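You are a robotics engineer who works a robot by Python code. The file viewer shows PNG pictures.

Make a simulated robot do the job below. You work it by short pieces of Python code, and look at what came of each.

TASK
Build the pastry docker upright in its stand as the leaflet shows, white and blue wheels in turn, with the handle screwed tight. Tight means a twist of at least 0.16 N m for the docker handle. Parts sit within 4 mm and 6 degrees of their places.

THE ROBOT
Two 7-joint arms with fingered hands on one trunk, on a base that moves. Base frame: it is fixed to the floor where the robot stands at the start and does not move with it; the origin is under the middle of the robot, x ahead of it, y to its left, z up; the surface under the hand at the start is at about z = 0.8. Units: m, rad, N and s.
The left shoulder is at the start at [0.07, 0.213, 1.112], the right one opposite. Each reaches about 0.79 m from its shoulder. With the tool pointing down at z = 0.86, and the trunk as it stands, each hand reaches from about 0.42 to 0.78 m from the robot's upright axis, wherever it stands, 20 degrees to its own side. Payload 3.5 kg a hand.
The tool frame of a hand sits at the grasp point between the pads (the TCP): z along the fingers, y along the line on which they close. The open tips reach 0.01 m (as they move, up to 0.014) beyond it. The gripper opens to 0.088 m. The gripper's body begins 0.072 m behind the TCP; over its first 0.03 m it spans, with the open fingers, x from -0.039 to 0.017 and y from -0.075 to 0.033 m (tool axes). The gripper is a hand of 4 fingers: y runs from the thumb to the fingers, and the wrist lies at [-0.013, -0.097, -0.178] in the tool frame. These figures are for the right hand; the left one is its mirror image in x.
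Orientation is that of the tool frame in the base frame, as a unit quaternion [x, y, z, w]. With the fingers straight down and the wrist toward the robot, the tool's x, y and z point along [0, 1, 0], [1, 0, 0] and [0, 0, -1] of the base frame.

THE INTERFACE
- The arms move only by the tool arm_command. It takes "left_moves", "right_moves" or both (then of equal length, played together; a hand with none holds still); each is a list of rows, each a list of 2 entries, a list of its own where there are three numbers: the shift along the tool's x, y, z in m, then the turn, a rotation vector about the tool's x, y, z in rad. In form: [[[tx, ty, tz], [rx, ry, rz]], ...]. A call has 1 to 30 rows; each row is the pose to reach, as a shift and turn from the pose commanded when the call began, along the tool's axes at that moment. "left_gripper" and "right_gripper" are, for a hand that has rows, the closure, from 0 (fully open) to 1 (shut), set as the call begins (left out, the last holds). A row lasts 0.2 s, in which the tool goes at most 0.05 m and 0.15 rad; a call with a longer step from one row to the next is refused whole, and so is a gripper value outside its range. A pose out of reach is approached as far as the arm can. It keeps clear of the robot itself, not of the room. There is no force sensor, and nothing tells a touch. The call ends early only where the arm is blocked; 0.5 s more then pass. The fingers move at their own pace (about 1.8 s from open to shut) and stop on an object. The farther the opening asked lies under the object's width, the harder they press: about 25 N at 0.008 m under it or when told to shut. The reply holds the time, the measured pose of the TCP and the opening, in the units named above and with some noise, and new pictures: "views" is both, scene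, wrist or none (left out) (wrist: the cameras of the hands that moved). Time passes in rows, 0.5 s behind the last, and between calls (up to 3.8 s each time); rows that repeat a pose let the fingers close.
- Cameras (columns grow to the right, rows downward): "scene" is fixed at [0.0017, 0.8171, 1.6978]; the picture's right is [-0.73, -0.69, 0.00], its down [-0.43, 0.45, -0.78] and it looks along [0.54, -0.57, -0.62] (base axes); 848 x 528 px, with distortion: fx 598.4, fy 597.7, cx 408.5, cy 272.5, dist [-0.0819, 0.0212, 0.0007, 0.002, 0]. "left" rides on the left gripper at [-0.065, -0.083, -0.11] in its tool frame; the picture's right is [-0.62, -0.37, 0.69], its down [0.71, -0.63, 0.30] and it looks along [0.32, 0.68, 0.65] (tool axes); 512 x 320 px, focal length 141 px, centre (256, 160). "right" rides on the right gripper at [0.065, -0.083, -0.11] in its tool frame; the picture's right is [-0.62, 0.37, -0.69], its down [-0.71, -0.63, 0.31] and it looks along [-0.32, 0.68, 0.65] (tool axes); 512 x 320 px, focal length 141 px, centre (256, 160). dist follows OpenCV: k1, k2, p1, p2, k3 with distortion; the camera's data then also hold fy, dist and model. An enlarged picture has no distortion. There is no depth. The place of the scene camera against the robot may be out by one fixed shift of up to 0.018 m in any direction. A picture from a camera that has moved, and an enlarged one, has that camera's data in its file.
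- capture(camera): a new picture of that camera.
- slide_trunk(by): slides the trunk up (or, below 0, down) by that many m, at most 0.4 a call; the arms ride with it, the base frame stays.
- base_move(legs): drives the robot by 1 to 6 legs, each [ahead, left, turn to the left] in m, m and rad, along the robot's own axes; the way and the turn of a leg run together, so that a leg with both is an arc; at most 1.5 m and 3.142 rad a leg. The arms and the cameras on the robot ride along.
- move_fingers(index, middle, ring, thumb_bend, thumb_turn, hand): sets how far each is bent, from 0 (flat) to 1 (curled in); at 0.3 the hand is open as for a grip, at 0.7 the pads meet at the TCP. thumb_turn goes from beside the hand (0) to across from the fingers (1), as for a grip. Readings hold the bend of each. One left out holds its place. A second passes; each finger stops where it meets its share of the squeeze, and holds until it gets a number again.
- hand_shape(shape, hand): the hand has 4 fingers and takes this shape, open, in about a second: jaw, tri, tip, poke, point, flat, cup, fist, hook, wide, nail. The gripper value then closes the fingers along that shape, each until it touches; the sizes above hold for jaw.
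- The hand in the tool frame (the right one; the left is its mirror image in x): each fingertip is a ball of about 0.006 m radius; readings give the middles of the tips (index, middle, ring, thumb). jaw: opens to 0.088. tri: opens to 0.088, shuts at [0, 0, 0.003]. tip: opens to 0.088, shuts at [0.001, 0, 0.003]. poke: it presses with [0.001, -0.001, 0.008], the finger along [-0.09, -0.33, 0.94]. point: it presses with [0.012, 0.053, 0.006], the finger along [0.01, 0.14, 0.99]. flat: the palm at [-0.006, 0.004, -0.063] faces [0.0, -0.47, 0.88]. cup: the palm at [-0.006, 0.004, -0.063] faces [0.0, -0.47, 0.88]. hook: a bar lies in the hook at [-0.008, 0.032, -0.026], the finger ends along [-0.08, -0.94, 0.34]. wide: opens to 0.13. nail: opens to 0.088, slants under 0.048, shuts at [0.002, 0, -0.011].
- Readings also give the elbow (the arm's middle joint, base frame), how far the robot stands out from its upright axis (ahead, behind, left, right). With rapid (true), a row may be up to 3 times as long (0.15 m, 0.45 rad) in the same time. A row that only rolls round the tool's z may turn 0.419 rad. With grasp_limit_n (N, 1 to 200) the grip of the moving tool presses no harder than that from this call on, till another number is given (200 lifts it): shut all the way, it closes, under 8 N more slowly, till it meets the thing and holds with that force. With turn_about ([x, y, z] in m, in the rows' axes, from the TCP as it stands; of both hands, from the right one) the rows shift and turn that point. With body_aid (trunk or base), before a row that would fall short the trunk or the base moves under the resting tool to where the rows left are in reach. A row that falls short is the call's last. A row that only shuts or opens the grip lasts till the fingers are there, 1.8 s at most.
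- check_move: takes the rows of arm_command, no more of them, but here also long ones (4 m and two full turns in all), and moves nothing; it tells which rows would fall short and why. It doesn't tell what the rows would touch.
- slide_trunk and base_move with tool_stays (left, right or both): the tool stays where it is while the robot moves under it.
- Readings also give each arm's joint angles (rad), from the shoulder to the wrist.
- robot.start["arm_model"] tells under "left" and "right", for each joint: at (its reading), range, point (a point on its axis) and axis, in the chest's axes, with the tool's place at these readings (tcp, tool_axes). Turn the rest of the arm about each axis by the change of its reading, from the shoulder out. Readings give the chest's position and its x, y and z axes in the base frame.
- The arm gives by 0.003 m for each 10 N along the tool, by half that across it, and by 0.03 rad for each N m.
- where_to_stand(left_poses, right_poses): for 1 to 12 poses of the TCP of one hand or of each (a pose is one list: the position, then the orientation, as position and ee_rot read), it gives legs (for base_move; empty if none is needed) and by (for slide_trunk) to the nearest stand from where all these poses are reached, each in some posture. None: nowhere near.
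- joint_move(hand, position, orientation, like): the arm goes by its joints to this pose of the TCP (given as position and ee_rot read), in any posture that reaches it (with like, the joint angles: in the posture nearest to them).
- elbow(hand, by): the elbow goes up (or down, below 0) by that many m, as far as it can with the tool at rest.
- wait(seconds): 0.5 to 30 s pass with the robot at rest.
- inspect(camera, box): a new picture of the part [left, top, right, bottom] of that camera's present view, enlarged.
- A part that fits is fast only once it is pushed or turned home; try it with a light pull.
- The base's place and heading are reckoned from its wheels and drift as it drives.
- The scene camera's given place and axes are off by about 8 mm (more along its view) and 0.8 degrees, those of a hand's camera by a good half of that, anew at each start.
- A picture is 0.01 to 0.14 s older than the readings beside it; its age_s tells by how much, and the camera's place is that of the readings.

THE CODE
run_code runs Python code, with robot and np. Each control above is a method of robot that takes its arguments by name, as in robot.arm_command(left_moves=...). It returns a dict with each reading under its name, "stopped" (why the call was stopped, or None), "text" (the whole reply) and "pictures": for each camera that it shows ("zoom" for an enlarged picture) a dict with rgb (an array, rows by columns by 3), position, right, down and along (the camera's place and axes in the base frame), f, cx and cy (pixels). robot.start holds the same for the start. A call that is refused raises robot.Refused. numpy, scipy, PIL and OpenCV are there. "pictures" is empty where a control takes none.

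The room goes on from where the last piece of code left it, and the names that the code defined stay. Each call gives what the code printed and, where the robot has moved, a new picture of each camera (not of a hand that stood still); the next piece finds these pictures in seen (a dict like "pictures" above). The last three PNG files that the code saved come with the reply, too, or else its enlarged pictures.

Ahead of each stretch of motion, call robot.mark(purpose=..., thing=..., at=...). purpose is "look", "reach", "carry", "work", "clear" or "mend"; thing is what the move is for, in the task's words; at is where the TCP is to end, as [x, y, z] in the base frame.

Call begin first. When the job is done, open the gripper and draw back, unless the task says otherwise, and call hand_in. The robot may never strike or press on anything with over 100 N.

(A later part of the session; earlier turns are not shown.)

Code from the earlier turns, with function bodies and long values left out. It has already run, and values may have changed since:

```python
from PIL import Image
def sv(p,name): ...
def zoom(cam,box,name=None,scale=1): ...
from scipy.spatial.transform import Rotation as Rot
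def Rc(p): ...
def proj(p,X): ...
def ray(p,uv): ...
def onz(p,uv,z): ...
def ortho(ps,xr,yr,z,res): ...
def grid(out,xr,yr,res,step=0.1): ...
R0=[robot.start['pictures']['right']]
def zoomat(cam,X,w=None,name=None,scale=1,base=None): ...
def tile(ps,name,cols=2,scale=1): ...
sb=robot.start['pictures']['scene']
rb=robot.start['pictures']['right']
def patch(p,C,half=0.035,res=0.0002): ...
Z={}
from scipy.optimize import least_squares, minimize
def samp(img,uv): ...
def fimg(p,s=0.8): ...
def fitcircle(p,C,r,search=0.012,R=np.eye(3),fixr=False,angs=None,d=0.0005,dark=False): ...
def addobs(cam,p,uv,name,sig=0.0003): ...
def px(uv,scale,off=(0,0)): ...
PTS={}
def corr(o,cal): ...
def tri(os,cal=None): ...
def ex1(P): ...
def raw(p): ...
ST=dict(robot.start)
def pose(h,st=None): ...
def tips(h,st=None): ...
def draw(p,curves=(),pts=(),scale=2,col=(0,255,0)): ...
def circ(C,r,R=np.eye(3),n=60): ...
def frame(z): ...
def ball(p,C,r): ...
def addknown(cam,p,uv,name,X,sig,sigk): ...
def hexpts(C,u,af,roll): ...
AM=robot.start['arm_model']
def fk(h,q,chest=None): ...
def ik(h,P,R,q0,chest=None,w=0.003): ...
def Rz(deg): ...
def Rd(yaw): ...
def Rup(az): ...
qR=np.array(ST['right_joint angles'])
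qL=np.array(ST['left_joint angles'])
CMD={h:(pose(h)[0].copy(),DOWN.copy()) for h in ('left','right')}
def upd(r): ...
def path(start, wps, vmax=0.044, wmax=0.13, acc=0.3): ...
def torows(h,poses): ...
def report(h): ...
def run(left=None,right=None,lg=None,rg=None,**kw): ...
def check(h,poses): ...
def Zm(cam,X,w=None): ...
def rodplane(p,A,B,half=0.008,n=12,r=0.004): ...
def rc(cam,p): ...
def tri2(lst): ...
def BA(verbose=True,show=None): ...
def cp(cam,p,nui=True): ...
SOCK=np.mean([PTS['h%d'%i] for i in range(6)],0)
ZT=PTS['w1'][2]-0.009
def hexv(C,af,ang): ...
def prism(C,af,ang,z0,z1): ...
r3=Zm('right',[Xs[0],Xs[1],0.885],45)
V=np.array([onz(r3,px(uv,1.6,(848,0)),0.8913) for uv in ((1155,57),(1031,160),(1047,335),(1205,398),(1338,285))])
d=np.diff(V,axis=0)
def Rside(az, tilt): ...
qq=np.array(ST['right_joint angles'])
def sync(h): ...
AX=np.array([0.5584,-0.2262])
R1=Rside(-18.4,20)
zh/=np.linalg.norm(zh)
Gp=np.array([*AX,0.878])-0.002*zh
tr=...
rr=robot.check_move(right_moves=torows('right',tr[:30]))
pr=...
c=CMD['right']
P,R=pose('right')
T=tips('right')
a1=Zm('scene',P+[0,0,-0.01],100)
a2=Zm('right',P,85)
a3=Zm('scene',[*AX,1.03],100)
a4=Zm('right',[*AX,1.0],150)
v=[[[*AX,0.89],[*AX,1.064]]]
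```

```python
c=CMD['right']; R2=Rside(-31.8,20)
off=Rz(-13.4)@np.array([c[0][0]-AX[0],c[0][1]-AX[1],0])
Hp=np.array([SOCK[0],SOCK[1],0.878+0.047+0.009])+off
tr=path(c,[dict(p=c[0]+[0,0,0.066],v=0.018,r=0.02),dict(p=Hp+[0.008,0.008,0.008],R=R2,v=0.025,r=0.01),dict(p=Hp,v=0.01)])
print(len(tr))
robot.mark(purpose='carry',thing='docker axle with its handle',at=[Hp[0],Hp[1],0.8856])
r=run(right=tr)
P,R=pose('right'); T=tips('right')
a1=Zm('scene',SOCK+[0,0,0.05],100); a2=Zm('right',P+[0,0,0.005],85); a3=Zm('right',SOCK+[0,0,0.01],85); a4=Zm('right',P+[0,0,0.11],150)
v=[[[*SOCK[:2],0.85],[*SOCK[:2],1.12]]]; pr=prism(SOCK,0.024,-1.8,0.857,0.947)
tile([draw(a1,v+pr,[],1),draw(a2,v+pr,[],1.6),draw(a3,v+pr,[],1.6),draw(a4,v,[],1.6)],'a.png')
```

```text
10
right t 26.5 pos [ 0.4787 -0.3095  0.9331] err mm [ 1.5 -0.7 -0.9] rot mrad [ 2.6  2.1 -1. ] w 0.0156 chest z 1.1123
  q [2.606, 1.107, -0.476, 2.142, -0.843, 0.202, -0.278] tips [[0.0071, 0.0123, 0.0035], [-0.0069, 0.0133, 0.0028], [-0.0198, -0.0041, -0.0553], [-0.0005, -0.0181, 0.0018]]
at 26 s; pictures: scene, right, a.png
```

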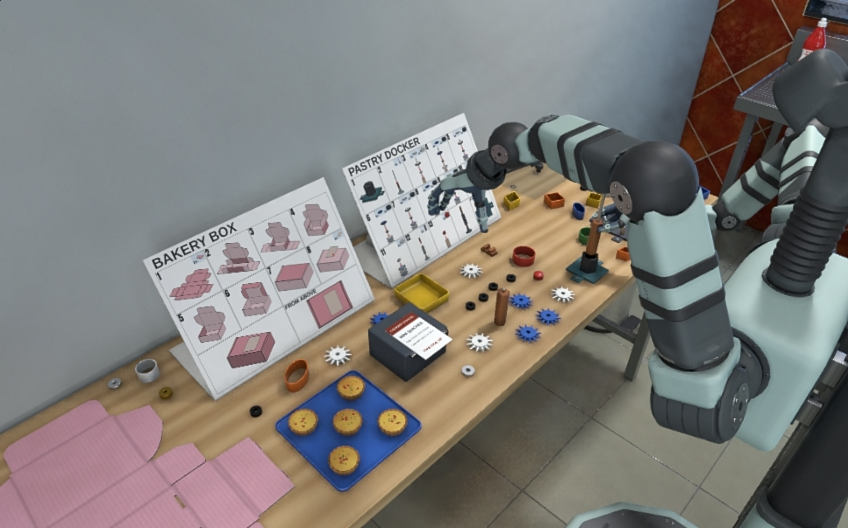

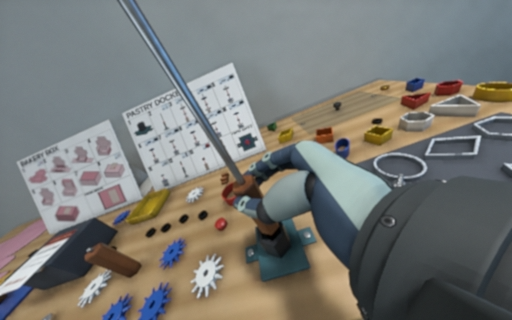

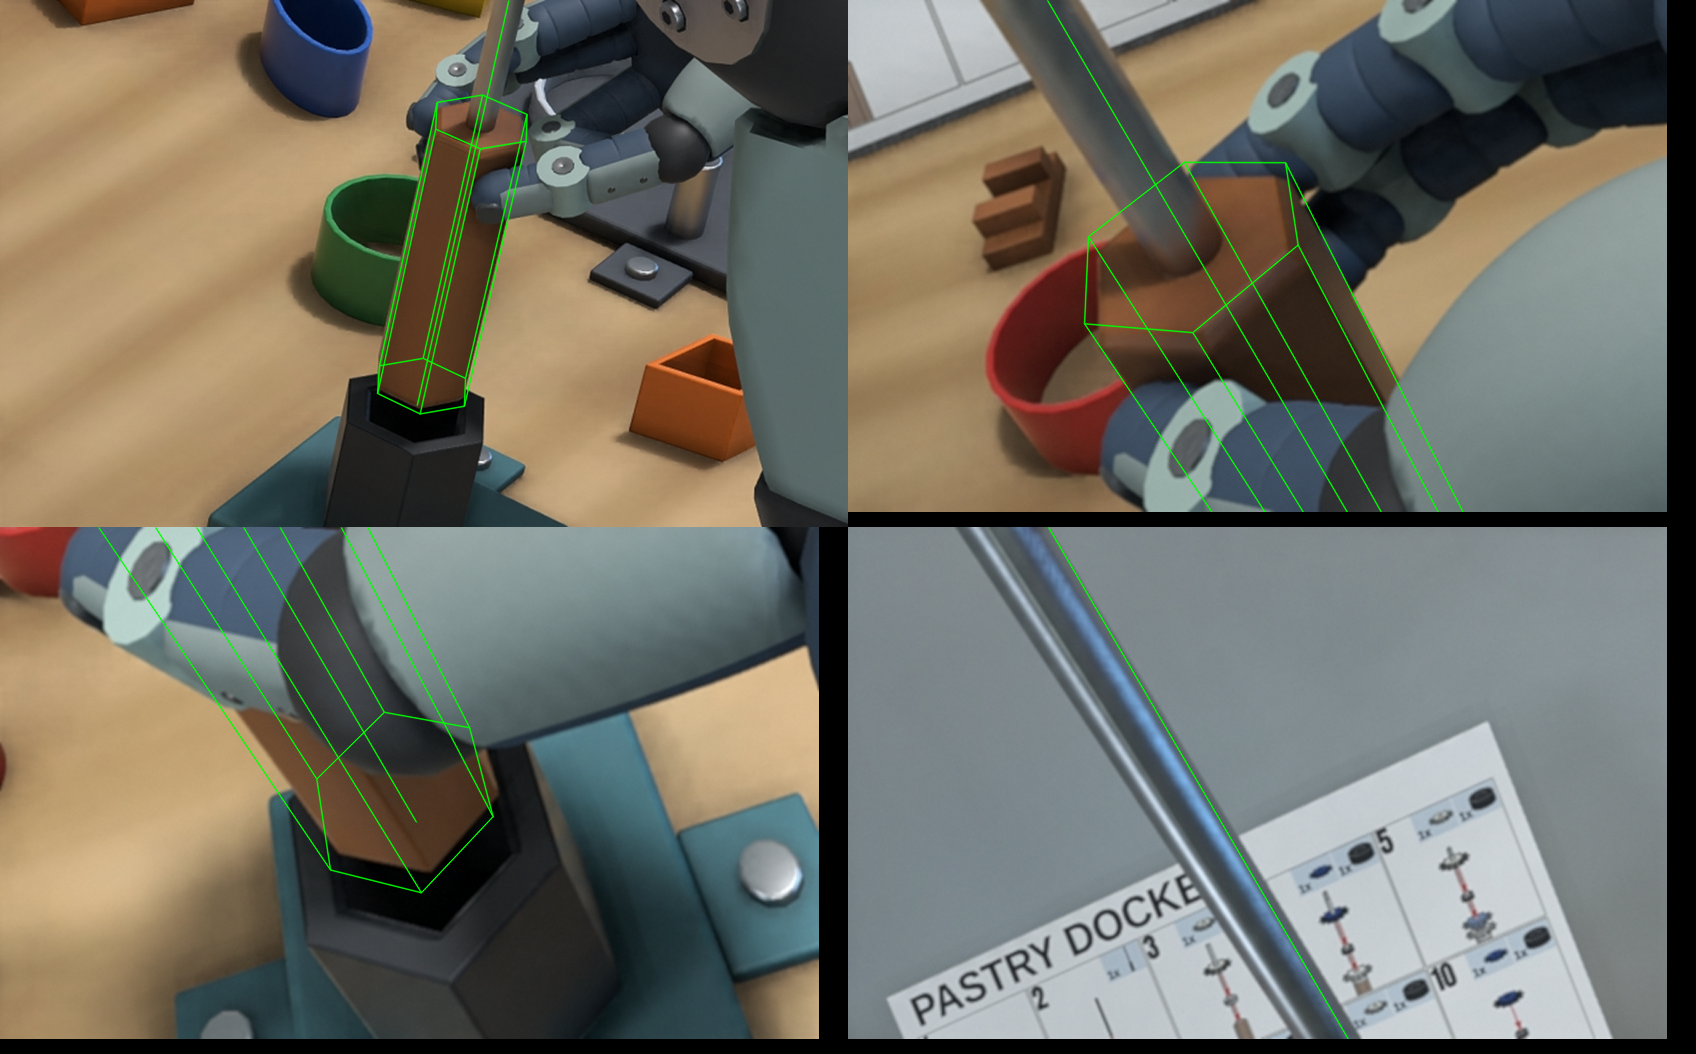

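```python
Xs,res=tri2([(a1,(481,124)),(a2,px((1183,241),1.6,(848,0)))]); print('sh',Xs,res,Xs-SOCK)
# plane of the shaft in the hand camera, and in the scene camera
n1=np.cross(ray(a4,px((1002,528),1.6,(848,527))),ray(a4,px((1322,1038),1.6,(848,527)))); n1/=np.linalg.norm(n1)
n2=np.cross(ray(a1,(508,0)),ray(a1,(423,385))); n2/=np.linalg.norm(n2)
ua=np.cross(n1,n2); ua/=np.linalg.norm(ua)*np.sign(ua[2]); print(ua, (Xs-a4['position'])@n1)
s5=Zm('scene',SOCK+[0,0,0.005],35); r5=Zm('right',SOCK+[0,0,0.005],50)
cur=[hexv(SOCK,0.0378,-1.8),hexv(SOCK,0.029,-1.8)]
tile([draw(s5,cur,[],1),draw(r5,cur,[],1.6)],'a.png')
```

```text
sh [ 0.4776 -0.3063  0.9469] [0.36, 0.36] [-0.0002  0.0006  0.0986]
[-0.0027  0.0173  0.9998] -0.0012162736373309102
at 26 s; pictures: a.png
```

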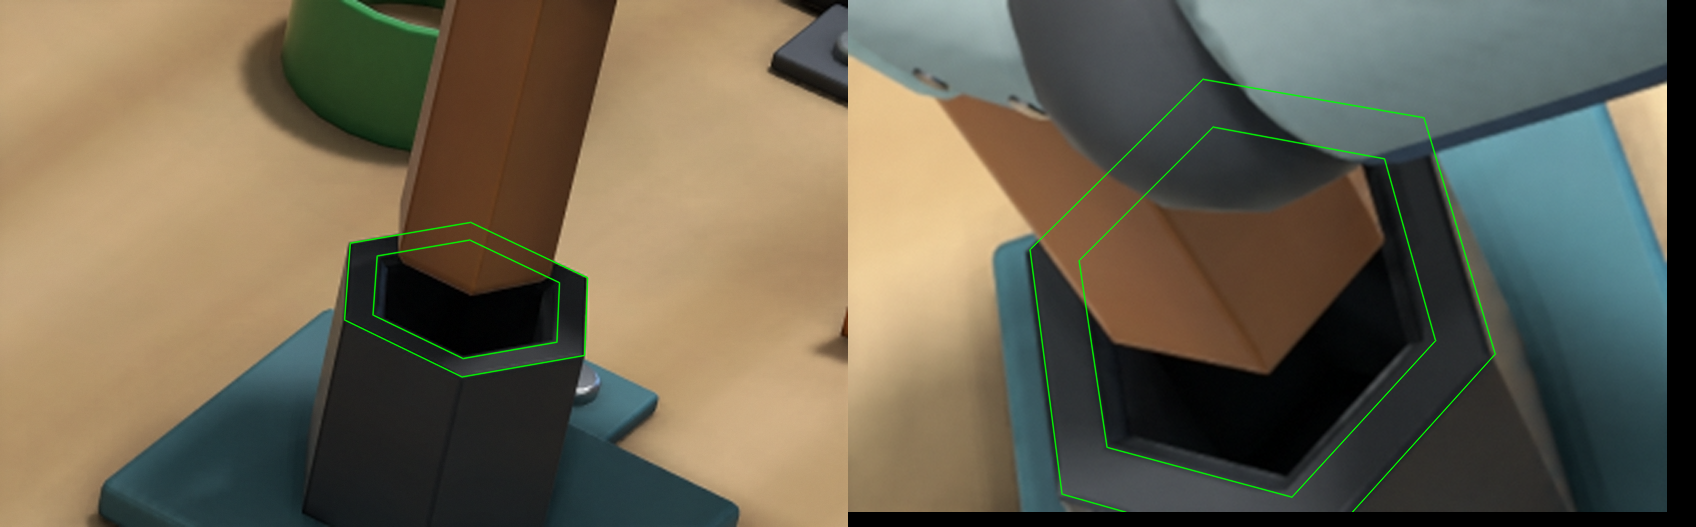

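```python
zc=Xs[2]-0.09+0.0015
hv=hexv([0,0,0],0.024,-1.8)
cs=[onz(r5,px(uv,1.6,(848,0)),zc)-hv[i] for i,uv in ((2,(1113,342)),(3,(1270,374)),(4,(1385,240)))]+[onz(s5,uv,zc)-hv[i] for i,uv in ((1,(402,263)),(2,(473,295)),(3,(548,278)))]
print(np.round((np.array(cs)-SOCK)*1e3,1))
Xb=np.mean(cs,0); Xb[2]=Xs[2]-0.09
ua=(Xs-Xb)/np.linalg.norm(Xs-Xb); print(ua)
```

```text
[[ 1.  -2.1 10.1]
 [ 1.3 -2.3 10.1]
 [ 2.  -2.  10.1]
 [-0.4  0.  10.1]
 [ 0.6 -0.5 10.1]
 [ 1.4 -1.  10.1]]
[-0.0133  0.0208  0.9997]
at 26 s; pictures: none, as the robot has not moved
```

```python
ua=np.array([-0.008,0.019,1]); ua/=np.linalg.norm(ua)
Q=Rot.from_rotvec(np.cross(ua,[0,0,1])).as_matrix()
c=CMD['right']; Pm=pose('right')[0]
B1=np.array([SOCK[0],SOCK[1],Xb[2]-0.004])
P1=B1+Q@(Pm-Xb)+(c[0]-Pm); Rn=Q@c[1]
dz=B1[2]-0.8085
tr=path(c,[dict(p=P1,R=Rn,v=0.004,r=0.001),dict(p=P1-[0,0,0.014],v=0.004,r=0.001),dict(p=P1-[0,0,dz+0.001],v=0.008)])
print(len(tr),P1-c[0])
r=run(right=tr)
P,R=pose('right')
a1=Zm('scene',SOCK+[0,0,0.02],100); a2=Zm('right',P+[0,0,0.005],85); a3=Zm('right',SOCK+[0,0,0.0],120); a4=Zm('right',P+[0,0,0.11],150)
v=[[[*SOCK[:2],0.85],[*SOCK[:2],1.071]]]; pr=prism(SOCK,0.024,-1.8,0.8483,0.8985)
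tile([draw(a1,v+pr,[],1),draw(a2,v+pr,[],1.6),draw(a3,v+pr,[],1.6),draw(a4,v,[],1.6)],'a.png')
```

```text
9 [-0.0003 -0.0001 -0.004 ]
right t 28.6 pos [ 0.4773 -0.3088  0.8858] err mm [0.4 0.2 1.2] rot mrad [-1.7 -6.  -1.9] w 0.0156 chest z 1.1117
  q [2.316, 1.276, -0.202, 2.046, -0.803, 0.162, -0.379] tips [[0.0071, 0.0123, 0.0035], [-0.0069, 0.0133, 0.0028], [-0.0198, -0.0041, -0.0553], [0.0001, -0.0181, 0.0031]]
at 29 s; pictures: scene, right, a.png
```

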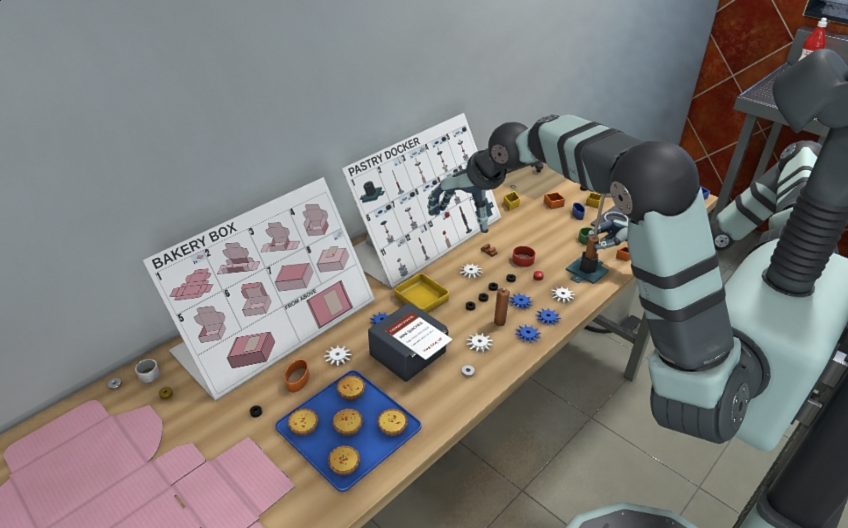

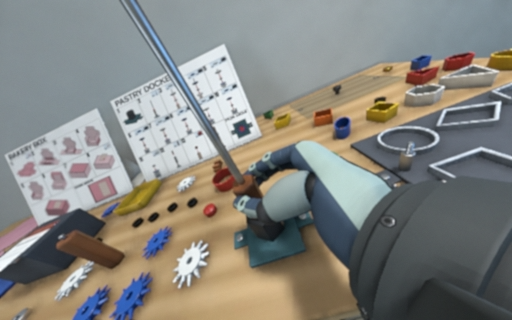

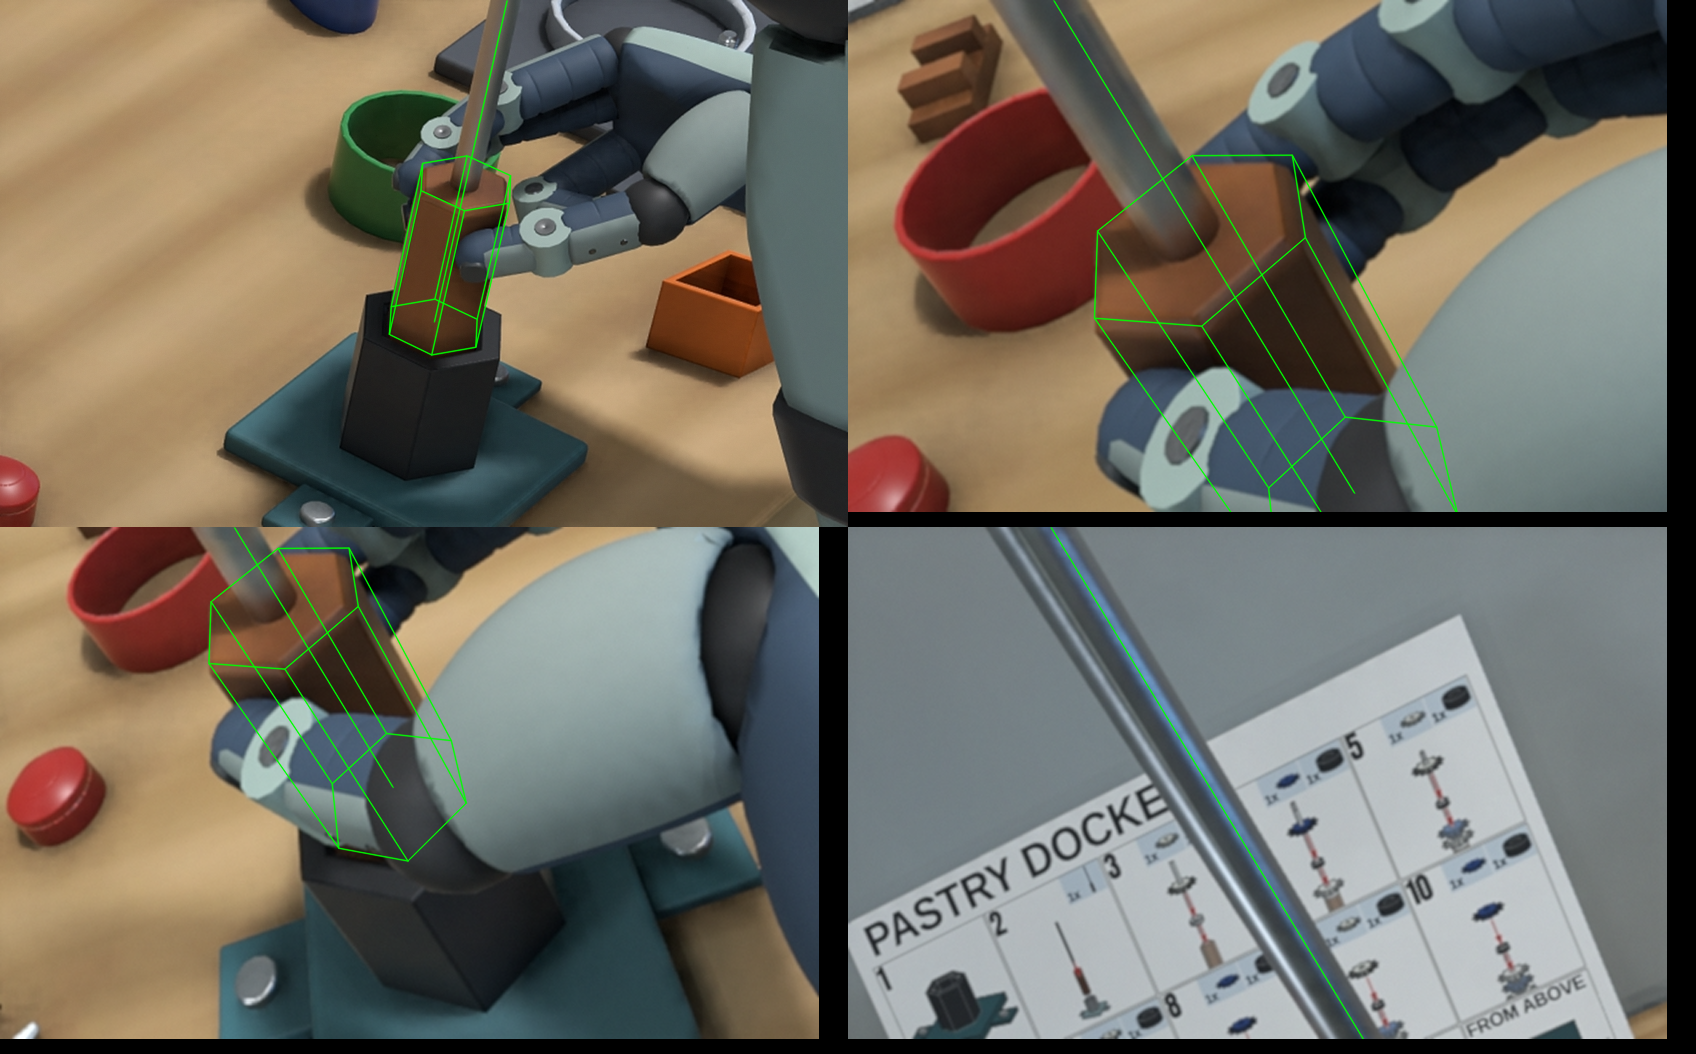

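```python
K6=onz(cp('scene',sb),(256,409.5),0.81); print(K6)
PL={'w4':(0.706,0.301,0.808),'b4':(0.717,0.162,0.808),'k5':(0.59,0.1,0.808),'s1':(0.482,0.149,0.808),'k6':(K6[0],K6[1],0.808),'top':(0.478,-0.307,1.10)}
PR={'k7':(0.689,-0.646,0.808),'w3':(0.683,-0.109,0.808),'b3':(0.456,-0.022,0.808),'w1':(0.471,-0.184,0.808),'k4':(0.6,-0.007,0.808),'top':(0.478,-0.307,1.10),'hd':(0.478,-0.307,1.19)}
def feas(h,P,st,dz=0,yaws=(0,)):
    Q=Rz(-st[2]); Pl=Q@(np.array(P)-[st[0],st[1],0]); sh=0.213 if h=='left' else -0.213
    y0=np.degrees(np.arctan2(Pl[1]-sh,Pl[0]-0.07)); best=None
    for dy in yaws:
        q,e1,e2=ik(h,Pl,Rd(y0+dy),qL if h=='left' else qR,[0.003,0,1.112+dz])
        lo,hi=np.array(AM[h]['range']).T
        e=e1+0.2*e2
        if best is None or e<best[0]: best=(e,y0+dy+st[2],q)
        if e<0.001: break
    return best
import time; t0=time.time()
for st in ((0.05,-0.1,0),(0.08,-0.15,0),(0.05,-0.15,0),(0.05,-0.05,-12),(0.1,-0.1,-8),(0.03,-0.18,0)):
  for dz in (0,):
    print(st,dz,'L',{k:round(feas('left',P,st,dz,(0,20,-20))[0]*1e3) for k,P in PL.items()},'R',{k:round(feas('right',P,st,dz,(0,20,-20))[0]*1e3) for k,P in PR.items()})
print(time.time()-t0)
```

```text
[0.708  0.5017 0.81  ]
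(0.05, -0.1, 0) 0 L {'w4': 0, 'b4': 0, 'k5': 0, 's1': 0, 'k6': 32, 'top': 0} R {'k7': 1, 'w3': 0, 'b3': 0, 'w1': 0, 'k4': 0, 'top': 8, 'hd': 12}
(0.08, -0.15, 0) 0 L {'w4': 0, 'b4': 0, 'k5': 0, 's1': 0, 'k6': 38, 'top': 0} R {'k7': 0, 'w3': 0, 'b3': 0, 'w1': 0, 'k4': 0, 'top': 37, 'hd': 43}
(0.05, -0.15, 0) 0 L {'w4': 0, 'b4': 0, 'k5': 0, 's1': 0, 'k6': 64, 'top': 0} R {'k7': 0, 'w3': 0, 'b3': 0, 'w1': 0, 'k4': 0, 'top': 19, 'hd': 22}
(0.05, -0.05, -12) 0 L {'w4': 0, 'b4': 0, 'k5': 0, 's1': 0, 'k6': 0, 'top': 0} R {'k7': 49, 'w3': 0, 'b3': 0, 'w1': 0, 'k4': 0, 'top': 0, 'hd': 0}
(0.1, -0.1, -8) 0 L {'w4': 0, 'b4': 0, 'k5': 0, 's1': 2, 'k6': 0, 'top': 0} R {'k7': 0, 'w3': 0, 'b3': 0, 'w1': 0, 'k4': 0, 'top': 35, 'hd': 39}
(0.03, -0.18, 0) 0 L {'w4': 0, 'b4': 0, 'k5': 0, 's1': 0, 'k6': 102, 'top': 0} R {'k7': 0, 'w3': 0, 'b3': 0, 'w1': 0, 'k4': 1, 'top': 11, 'hd': 13}
5.16227126121521
at 29 s; pictures: none, as the robot has not moved
```

```python
pw=Zm('scene',[0.95,0.64,0.81],141); Image.fromarray(draw(pw,[],[],1.6)).save('a.png')
S2,r_,s=fitcircle(pw,[0.9747,0.6664,ZT+0.007],0.0046,0.008,dark=True); print('s2',S2,r_)
print(fitcircle(pw,S2,0.013,0.001)[:2], fitcircle(cp('scene',Z['scene','s1']),PTS['s1'],0.013,0.001)[:2])
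p2=cp('scene',zoom('scene',[640,0,780,200])); p3=cp('right',R0[0])
tile([draw(p2,scale=1),draw(cp('right',[p for p in R0[1:] if 0<proj(p,[1.0,-1.4,0.5])[0]<512 and 0<proj(p,[1.0,-1.4,0.5])[1]<320][0]),scale=1.6)],'b.png')
# spacers and cap: silhouette fit of a short cylinder on the table
def sil(p,C,r,h,n=48):
    a=np.linspace(0,2*np.pi,n,endpoint=False); e=np.stack([np.cos(a),np.sin(a),0*a],-1)
    v=p['position']-np.array(C); near=(e@v)>0
    return np.array(C)+e*r-np.outer(near,[0,0,h]),e
def fitcyl(p,C,r,h,search=0.008,free=False,mask=None):
    img=fimg(p); C=np.array(C,float)
    def score(c,r,h):
        X,e=sil(p,c,r,h); i=samp(img,proj(p,X-e*0.0006)); o=samp(img,proj(p,X+e*0.0006))
        df=np.clip((o-i).sum(-1),0,None)
        return np.sqrt(df if mask is None else df[mask(e)]).mean()
    g=np.arange(-search,search+1e-9,0.0007); b=max((score(C+[x,y,0],r,h),x,y) for x in g for y in g)
    x0=np.array([b[1],b[2],r,h])*1e3
    f=lambda v:-score(C+[v[0]*1e-3,v[1]*1e-3,(v[3]*1e-3-h) if free else 0],v[2]*1e-3,v[3]*1e-3 if free else h)
    s=minimize(f,x0,method='Nelder-Mead',options=dict(initial_simplex=np.vstack([x0,x0+0.4*np.eye(4)]),xatol=0.005,fatol=1e-4)); v=s.x*1e-3
    return C+[v[0],v[1],(v[3]-h) if free else 0],v[2],(v[3] if free else h),-s.fun
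KP={}
for k,c in dict(k1=(0.59,-0.152),k2=(0.602,-0.098),k3=(0.596,-0.051),k4=(0.6,-0.008),k6=K6[:2]).items():
    p=Zm('scene',[*c,0.806],100); f=fitcyl(p,[*c,ZT+0.009],0.011,0.009,free=True); KP[k]=f[0]; print(k,f)
```

```text
s2 [0.9726 0.6623 0.8081] 0.0045322508805498195
(array([0.9725, 0.6623, 0.8081]), np.float64(0.012902869859261078)) (array([0.4822, 0.1489, 0.8081]), np.float64(0.012622336877325082))
k1 (array([ 0.5942, -0.1518,  0.8095]), np.float64(0.01127934310061381), np.float64(0.008428471584701289), np.float64(13.182916184578351))
k2 (array([ 0.6063, -0.0973,  0.8094]), np.float64(0.011287330010126741), np.float64(0.008294299357419349), np.float64(13.186185670679244))
k3 (array([ 0.5993, -0.051 ,  0.8094]), np.float64(0.011298016281539461), np.float64(0.008291425809449493), np.float64(13.753646087055744))
k4 (array([ 0.6022, -0.0075,  0.8092]), np.float64(0.011368635371590198), np.float64(0.008117351954110173), np.float64(13.971396531765402))
k6 (array([0.708 , 0.5028, 0.8097]), np.float64(0.011258005126066778), np.float64(0.008560420732424764), np.float64(14.25152342045043))
at 29 s; pictures: a.png, b.png
```

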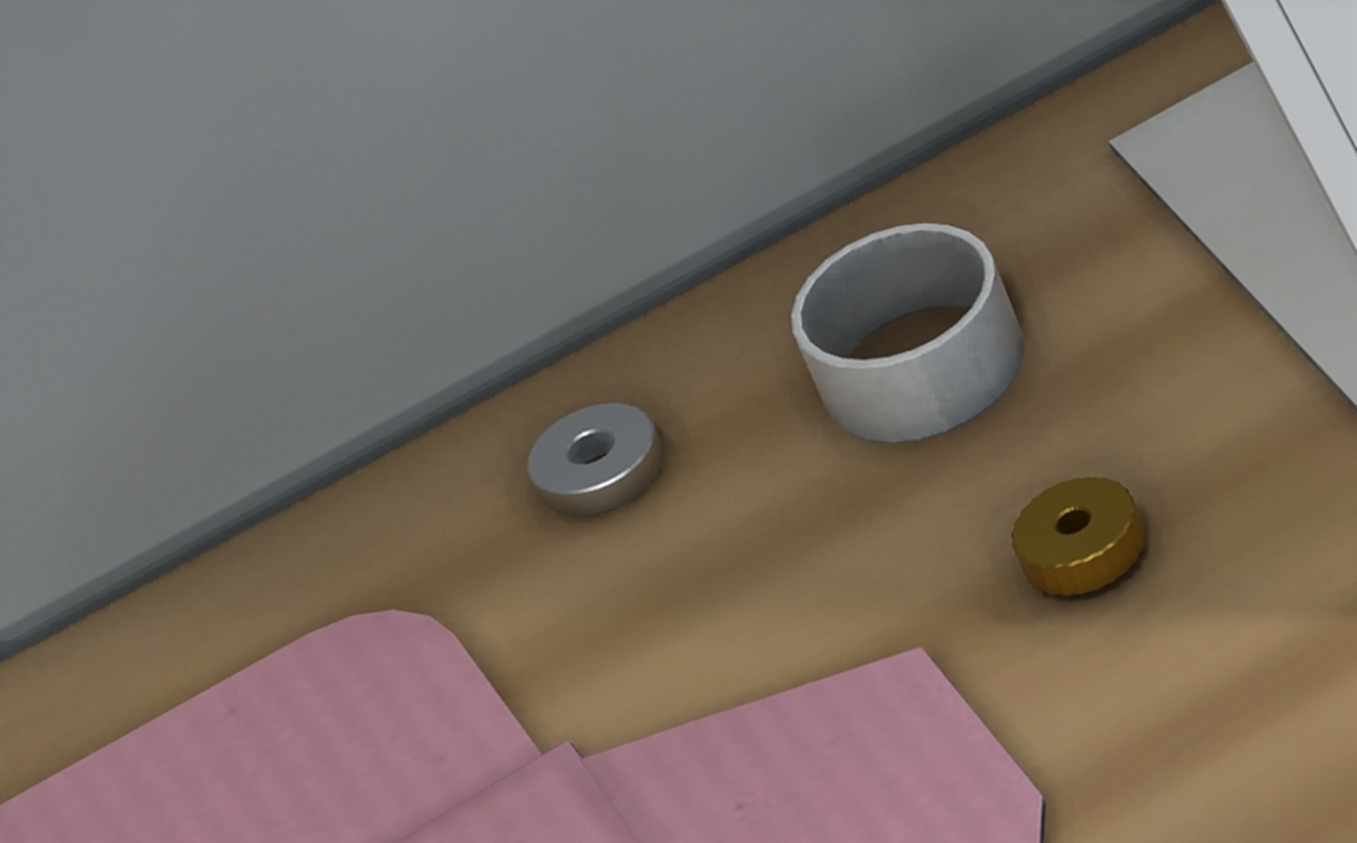

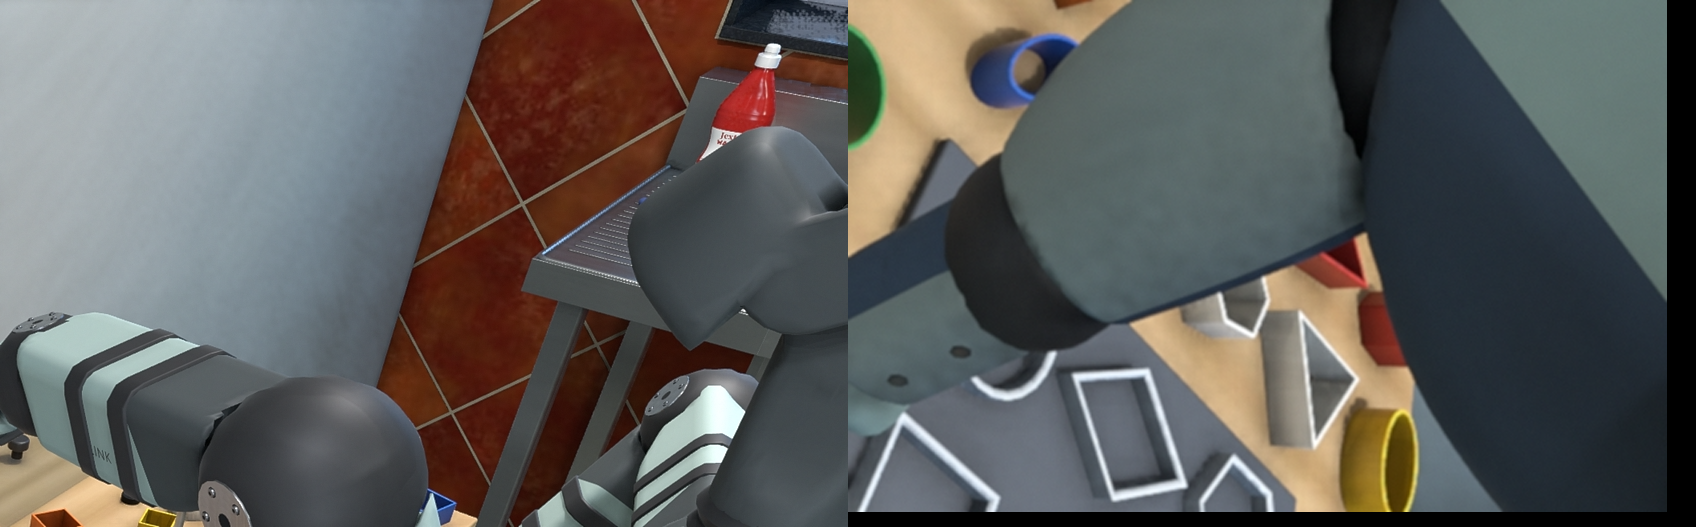

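```python
e1=onz(pw,px((0,662),1.6),ZT); e2=onz(pw,px((1218,0),1.6),ZT); print('back edge',e1,e2,np.degrees(np.arctan2(*(e1-e2)[:2])))
q=dict(cp('right',rb)); k=320/130; q['f']=140.8*k; q['cx']=256+(256-290)*k; q['cy']=160+(160-255)*k
def vplane(p,uvs):
    d=np.mean([ray(p,uv)[:2]/np.linalg.norm(ray(p,uv)[:2]) for uv in uvs],0); print([np.degrees(np.arctan2(*ray(p,uv)[1::-1])) for uv in uvs]); return p['position'][:2],d
o1,d1=vplane(p2,[(494,0),(378,387)]); o2,d2=vplane(q,[px((818,500),2.5),px((1000,537),2.5)])
t=np.linalg.solve(np.array([d1,-d2]).T,o2-o1); print('corner',o1+t[0]*d1)
print('cutter',fitcircle(pw,[0.94,0.6,ZT+0.025],0.021,0.012)[:2])
print('leaflet foot',onz(pw,px((1110,145),1.6),ZT),onz(pw,px((1356,405),1.6),ZT),'box flap',onz(pw,px((400,610),1.6),ZT),onz(pw,px((455,635),1.6),ZT))
p=Zm('right',[0.98,-0.7,0.8],200); Image.fromarray(draw(p,[[[e2[0]+(y-e2[1])*(e1[0]-e2[0])/(e1[1]-e2[1]),y,ZT] for y in (-0.3,-1.0)]],[],2.5)).save('a.png')
```

```text
back edge [1.014  0.7735 0.8011] [1.0068 0.4941 0.8011] 1.476996070774888
[np.float64(-72.9329554541412), np.float64(-72.95785136292172)]
[np.float64(-73.60435987739108), np.float64(-73.49978706709035)]
corner [ 0.9288 -2.2038]
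cutter (array([0.9473, 0.5998, 0.8261]), np.float64(0.02122931788121035))
leaflet foot [0.9814 0.5363 0.8011] [0.8681 0.5392 0.8011] box flap [0.9659 0.7094 0.8011] [0.9507 0.7043 0.8011]
at 29 s; pictures: a.png
```

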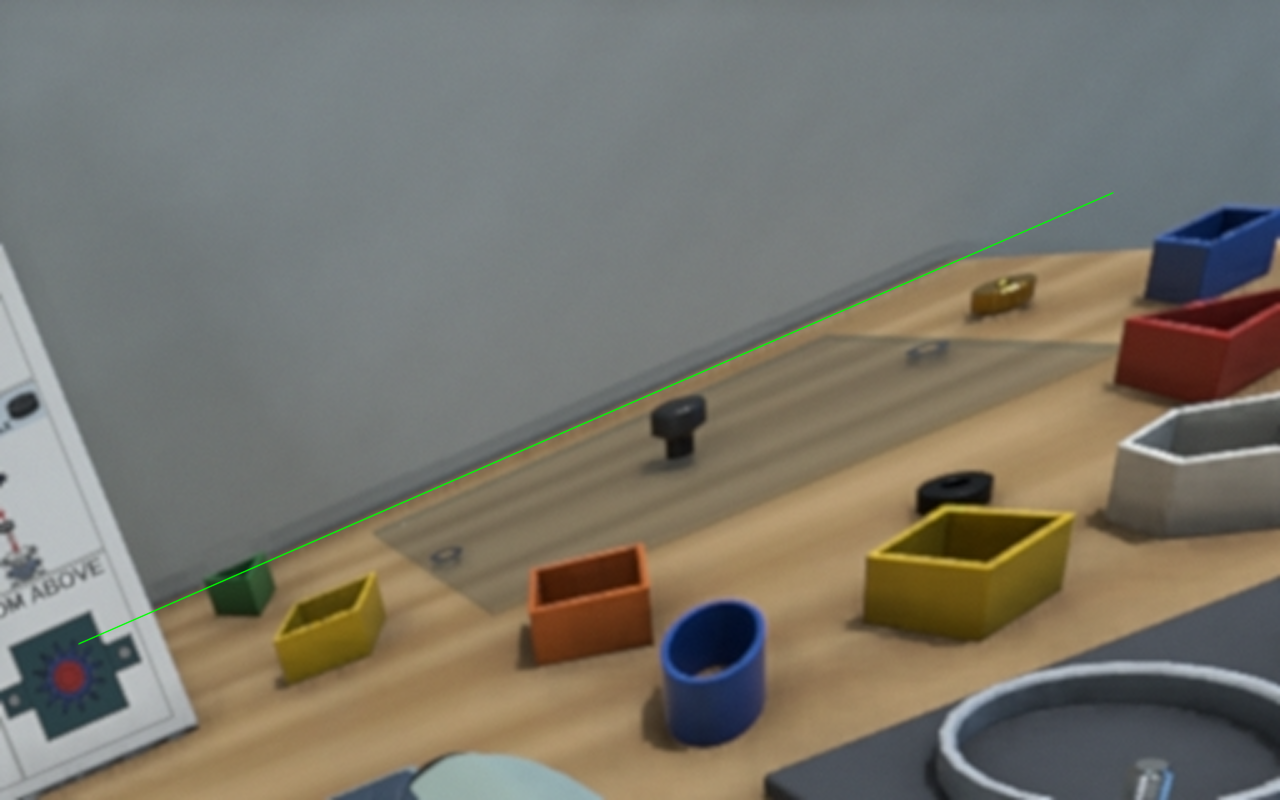

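```python
c=CMD['right']; zh=c[1][:,2]*[1,1,0]; zh/=np.linalg.norm(zh)
p1=c[0]-0.05*zh+[0,0,0.02]
rv=Rot.from_matrix(Rd(10)@c[1].T).as_rotvec()
wps=[dict(p=p1,v=0.02,r=0.025),dict(p=[0.425,-0.355,1.09],R=Rot.from_rotvec(rv*0.55).as_matrix()@c[1],r=0.04),dict(p=[0.45,-0.31,1.135],R=Rot.from_rotvec(rv*0.85).as_matrix()@c[1],r=0.03),dict(p=[0.48,-0.2,1.12],R=Rd(10))]
tr=[(c[0]+[0,0,0.001],c[1])]*3+path((c[0]+[0,0,0.001],c[1]),wps)
# a rough model of the right hand as balls (x mirrored for the left), for clearance checks
def handballs(h,op=0.04):
    y=op/2+0.006; B=[]
    def seg(a,b,r0,r1,n=4):
        for t in np.linspace(0,1,n): B.append([*(np.array(a)*(1-t)+np.array(b)*t),r0*(1-t)+r1*t])
    for x0,x1 in ((0.007,0.011),(-0.007,-0.009)):
        dip=(x0,0.009+0.93*y,-0.0095); pip=(x0*1.1,0.022+0.56*y,-0.028); mcp=(x1,0.026,-0.066)
        seg((x0,y,0.003),dip,0.006,0.007,2); seg(dip,pip,0.007,0.008,3); seg(pip,mcp,0.008,0.009)
    seg((-0.021,-0.006,-0.047),(-0.022,0.008,-0.035),0.006,0.007,2); seg((-0.022,0.008,-0.035),(-0.024,0.026,-0.032),0.007,0.008,2); seg((-0.024,0.026,-0.032),(-0.029,0.024,-0.068),0.008,0.01)
    seg((0,-y,0.002),(0,-0.006-0.95*y,-0.017),0.006,0.008,3); seg((0,-0.006-0.95*y,-0.017),(0,-0.022-0.55*y,-0.046),0.008,0.01); seg((0,-0.022-0.55*y,-0.046),(0,-0.04,-0.08),0.012,0.016)
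    for x in (-0.022,0.0): seg((x,0.012,-0.078),(x,-0.045,-0.105),0.018,0.02)
    seg((-0.013,-0.055,-0.123),(-0.013,-0.097,-0.178),0.044,0.046,3); B.append([0.068,-0.092,-0.119,0.02]); seg((0.03,-0.085,-0.13),(0.06,-0.09,-0.125),0.012,0.012,2)
    B=np.array(B)
    if h=='left': B[:,0]*=-1
    return B
def rodclear(h,poses,top=1.072,op=0.04,xy=None,rad=0.004):
    B=handballs(h,op); out=[]; xy=SOCK[:2] if xy is None else xy
    for p,R in poses:
        X=p+B[:,:3]@R.T; dz=np.clip(X[:,2]-top,0,None); dr=np.linalg.norm(X[:,:2]-xy,axis=1)-rad
        out.append((np.hypot(np.clip(dr,0,None),dz)-B[:,3]).min())
    return np.round(np.array(out)*1e3).astype(int)
print(len(tr),rodclear('right',tr))
rr=robot.check_move(right_moves=torows('right',tr[:30])); print(rr['text'])
P,R=pose('right'); B=handballs('right',0.024); p=Zm('scene',P+R@[0,-0.02,-0.05],130)
Image.fromarray(draw(p,[ball(p,P+R@b[:3],b[3]) for b in B],[],1.6)).save('a.png')
```

```text
20 [ 16  16  16  17  23  37  43  42  41  41  41  39  39  41  46  51  65  86 100 105]
right hand would fall short: row 19, 20 (row 19: the arm would meet the robot's body; short by 0.01 m and 0.017 rad; another posture of the arm reaches the last pose; with body_aid the robot looks for a place from which the rows are in reach)
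right fingertips at the last pose, as now bent (base frame): [[0.492, -0.191, 1.116], [0.496, -0.205, 1.117], [0.48, -0.222, 1.175], [0.463, -0.204, 1.117]]
at 29 s; pictures: scene, a.png
```

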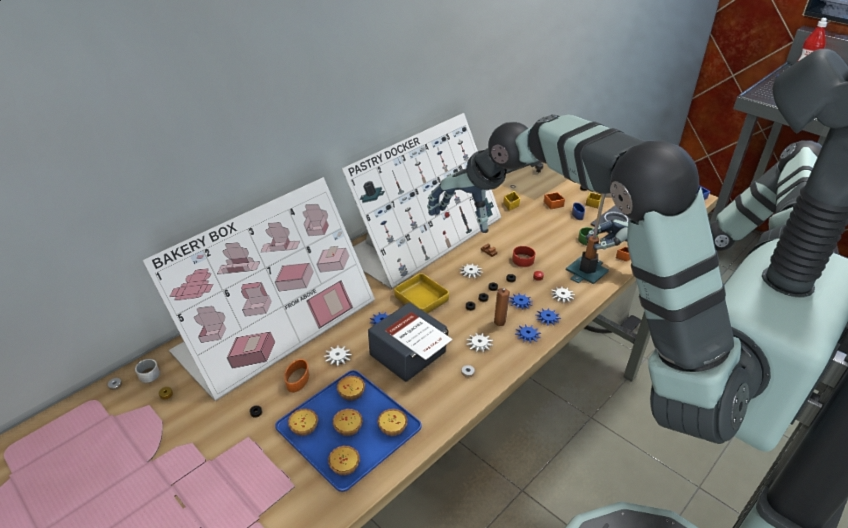

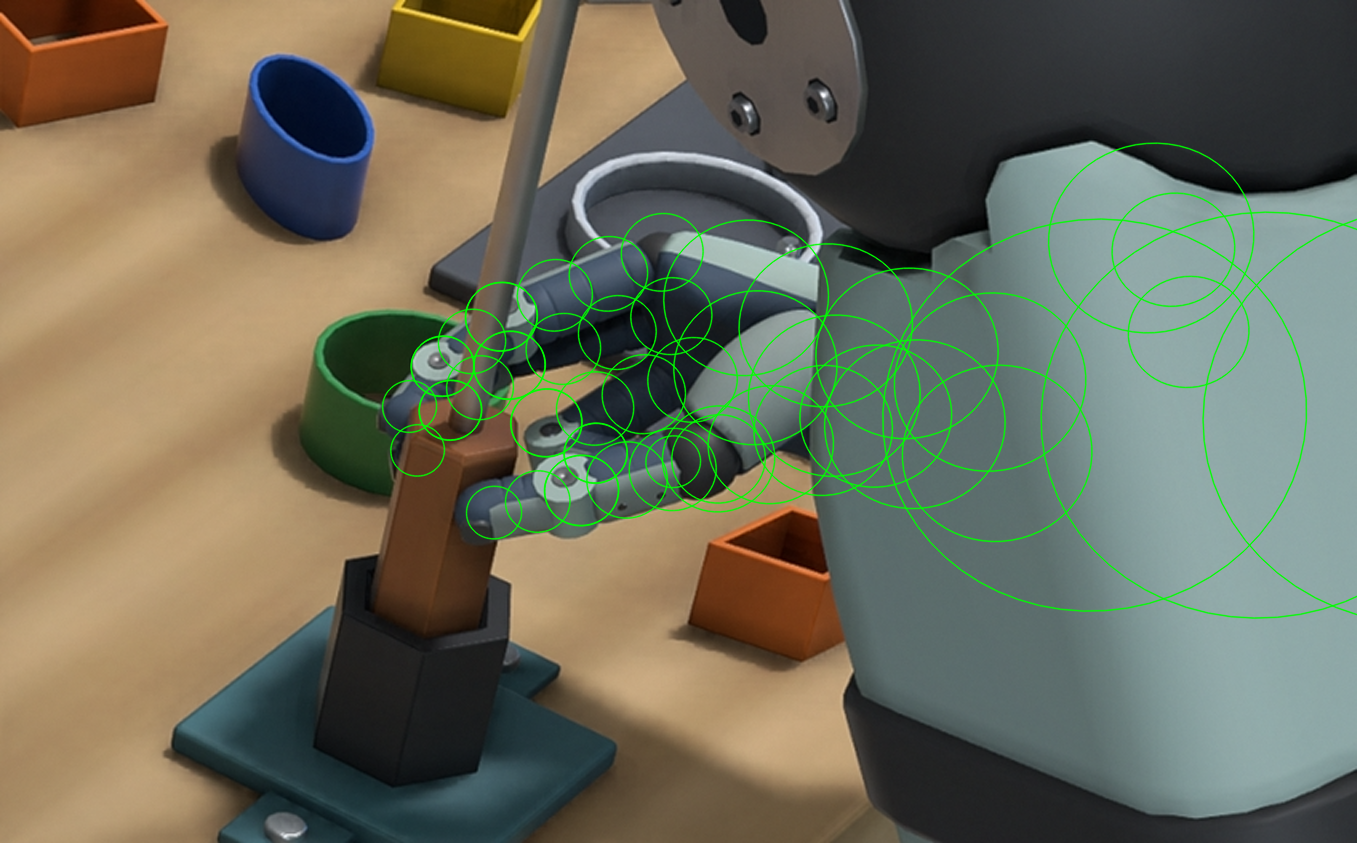

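```python
rv=Rot.from_matrix(Rd(-10)@c[1].T).as_rotvec()
wps=[dict(p=p1,v=0.02,r=0.025),dict(p=[0.44,-0.36,1.07],R=Rot.from_rotvec(rv*0.6).as_matrix()@c[1],r=0.04),dict(p=[0.48,-0.335,1.115],R=Rd(-10))]
tr=[(c[0]+[0,0,0.001],c[1])]*3+path((c[0]+[0,0,0.001],c[1]),wps)
print(len(tr),rodclear('right',tr,op=0.036))
rr=robot.check_move(right_moves=torows('right',tr[:30])); print(rr['text'])
if 'every row is in reach' in rr['text']:
    robot.mark(purpose='clear',thing='docker axle with its handle',at=[0.48,-0.335,1.115])
    r=run(right=tr,rg=0.58)
    TIP=np.array([SOCK[0],SOCK[1],1.0712])
    a1=Zm('scene',SOCK+[0,0,0.07],130); a2=Zm('right',TIP,85); a3=Zm('right',SOCK+[0,0,0.03],85)
    v=[[[*SOCK[:2],0.85],TIP]]; pr=prism(SOCK,0.024,-1.8,0.8483,0.8985)
    tile([draw(a1,v+pr,[],1),draw(a2,v,[TIP],1.6),draw(a3,v+pr,[],1.6)],'a.png')
```

```text
18 [14 14 14 15 22 37 43 43 44 44 44 42 38 35 37 41 43 44]
every row is in reach
right fingertips at the last pose, as now bent (base frame): [[0.495, -0.331, 1.111], [0.493, -0.345, 1.112], [0.473, -0.356, 1.17], [0.463, -0.332, 1.112]]
right t 34.1 pos [ 0.4812 -0.3346  1.1137] err mm [ 1.2  0.4 -1.3] rot mrad [-2.8  0.2  0.4] w 0.0367 chest z 1.111
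  q [2.744, -0.328, -0.948, 1.904, -0.892, -0.342, 0.157] tips [[0.0073, 0.0251, 0.0037], [-0.0067, 0.0246, 0.0035], [-0.0209, -0.0058, -0.0473], [-0.0008, -0.0264, 0.0031]]
at 34 s; pictures: scene, right, a.png
```

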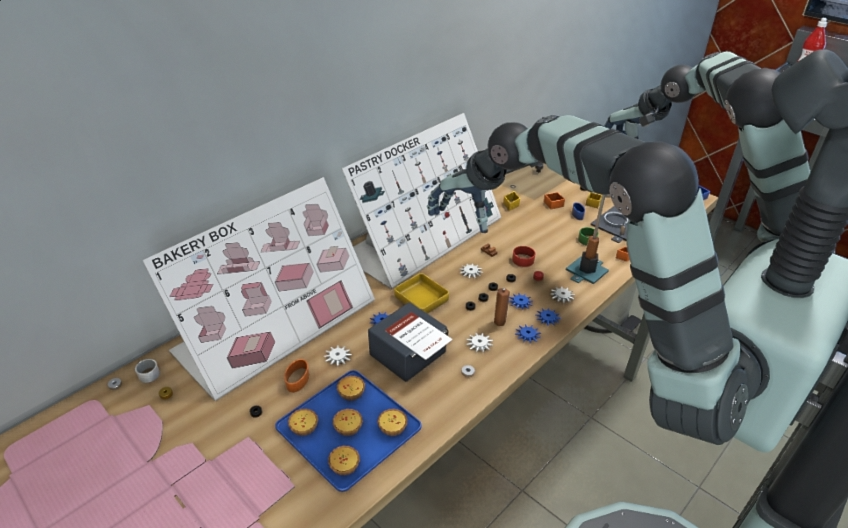

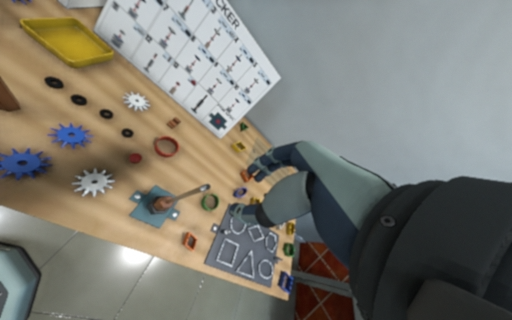

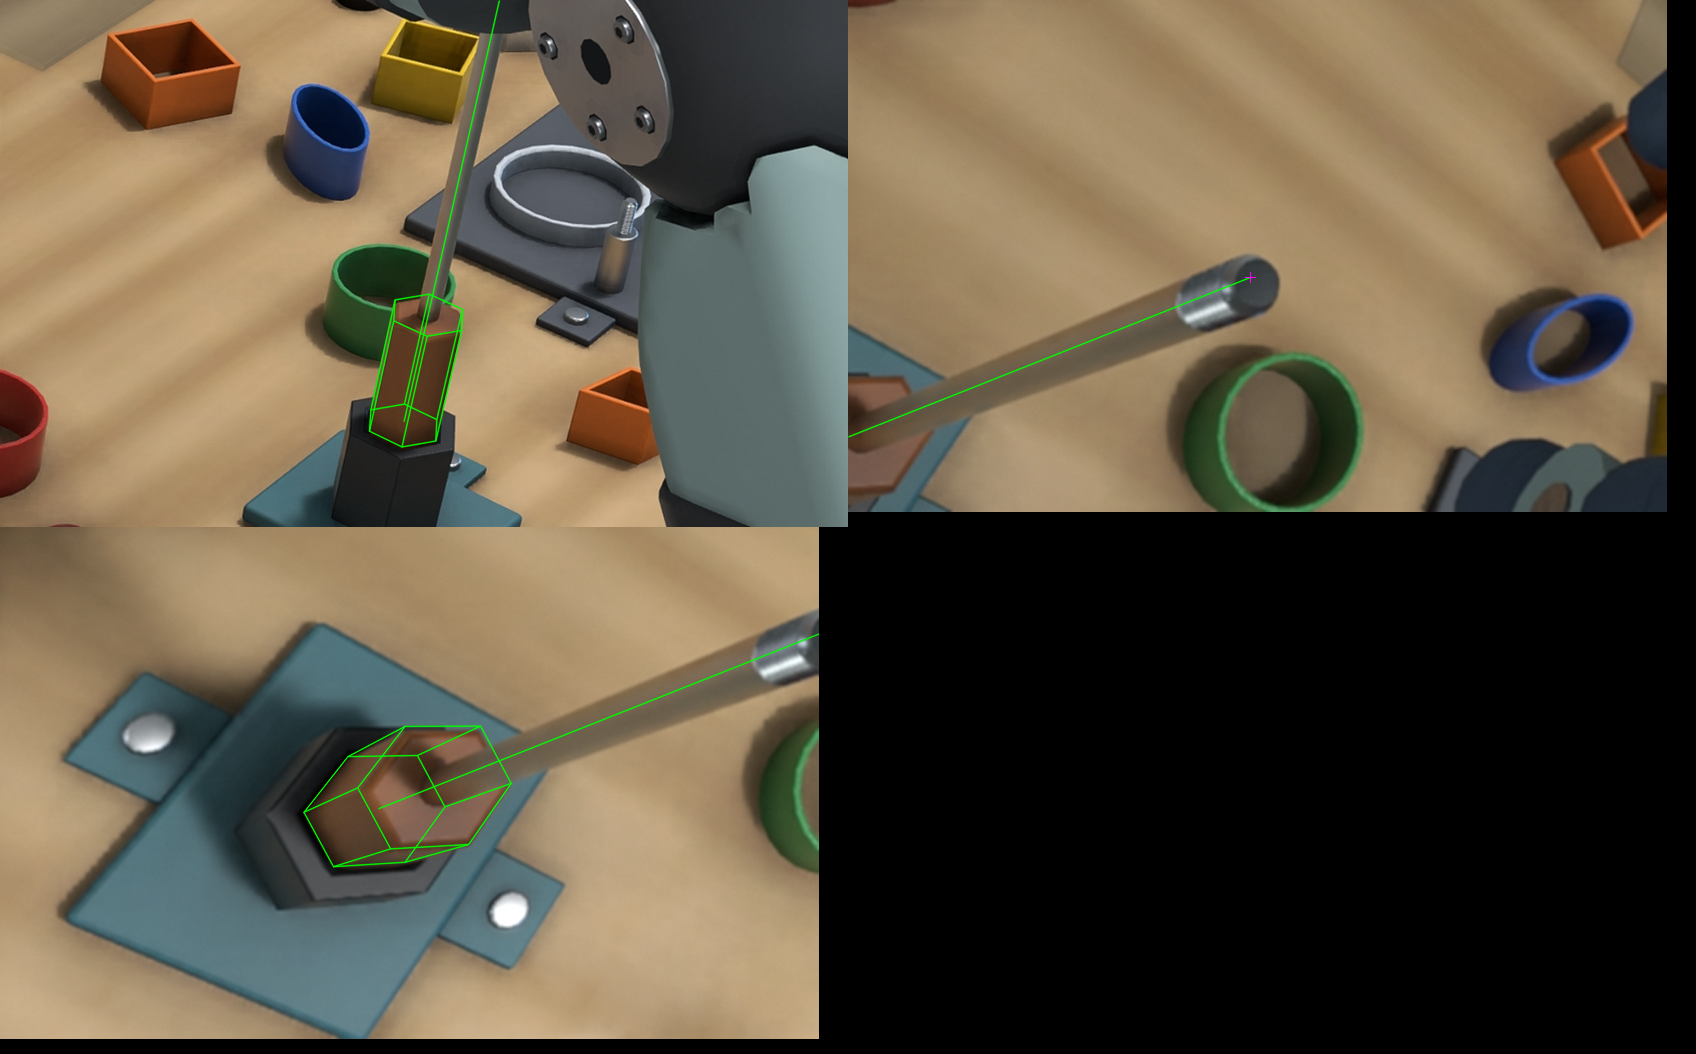

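```python
for k in ('w1','b1','b2','w3'):
    p=Zm('right',PTS[k],60); c_,r_,s=fitcircle(p,PTS[k],0.0046,0.003,dark=True); print(k,np.round((c_-PTS[k])*1e3,1),round(r_*2e3,1),round(s,1)); addobs('right',p,proj(p,c_),k,0.0003)
addobs('right',a3,px((149,733),1.6,(0,527)),'sc1',0.0004)
T=tips('right'); a2=Zm('right',T[[0,1]].mean(0),50); a5=Zm('right',[0.689,-0.646,0.805],40); a6=Zm('scene',[0.548,-0.205,0.81],40); a7=Zm('right',[0.548,-0.205,0.81],40)
tile([draw(a2,[ball(a2,t,0.006) for t in T],T,1.6),draw(a5,[circ([0.689,-0.646,0.8095],0.011)],[],1.6),draw(a6,scale=1),draw(a7,scale=1.6)],'a.png')
```

```text
w1 [ 0.1 -1.4  0. ] 9.1 15.5
b1 [-0.1 -1.5  0. ] 9.4 11.2
b2 [ 0.1 -1.4  0. ] 9.4 12.2
w3 [-0.4 -1.3  0. ] 9.1 16.0
at 34 s; pictures: a.png
```

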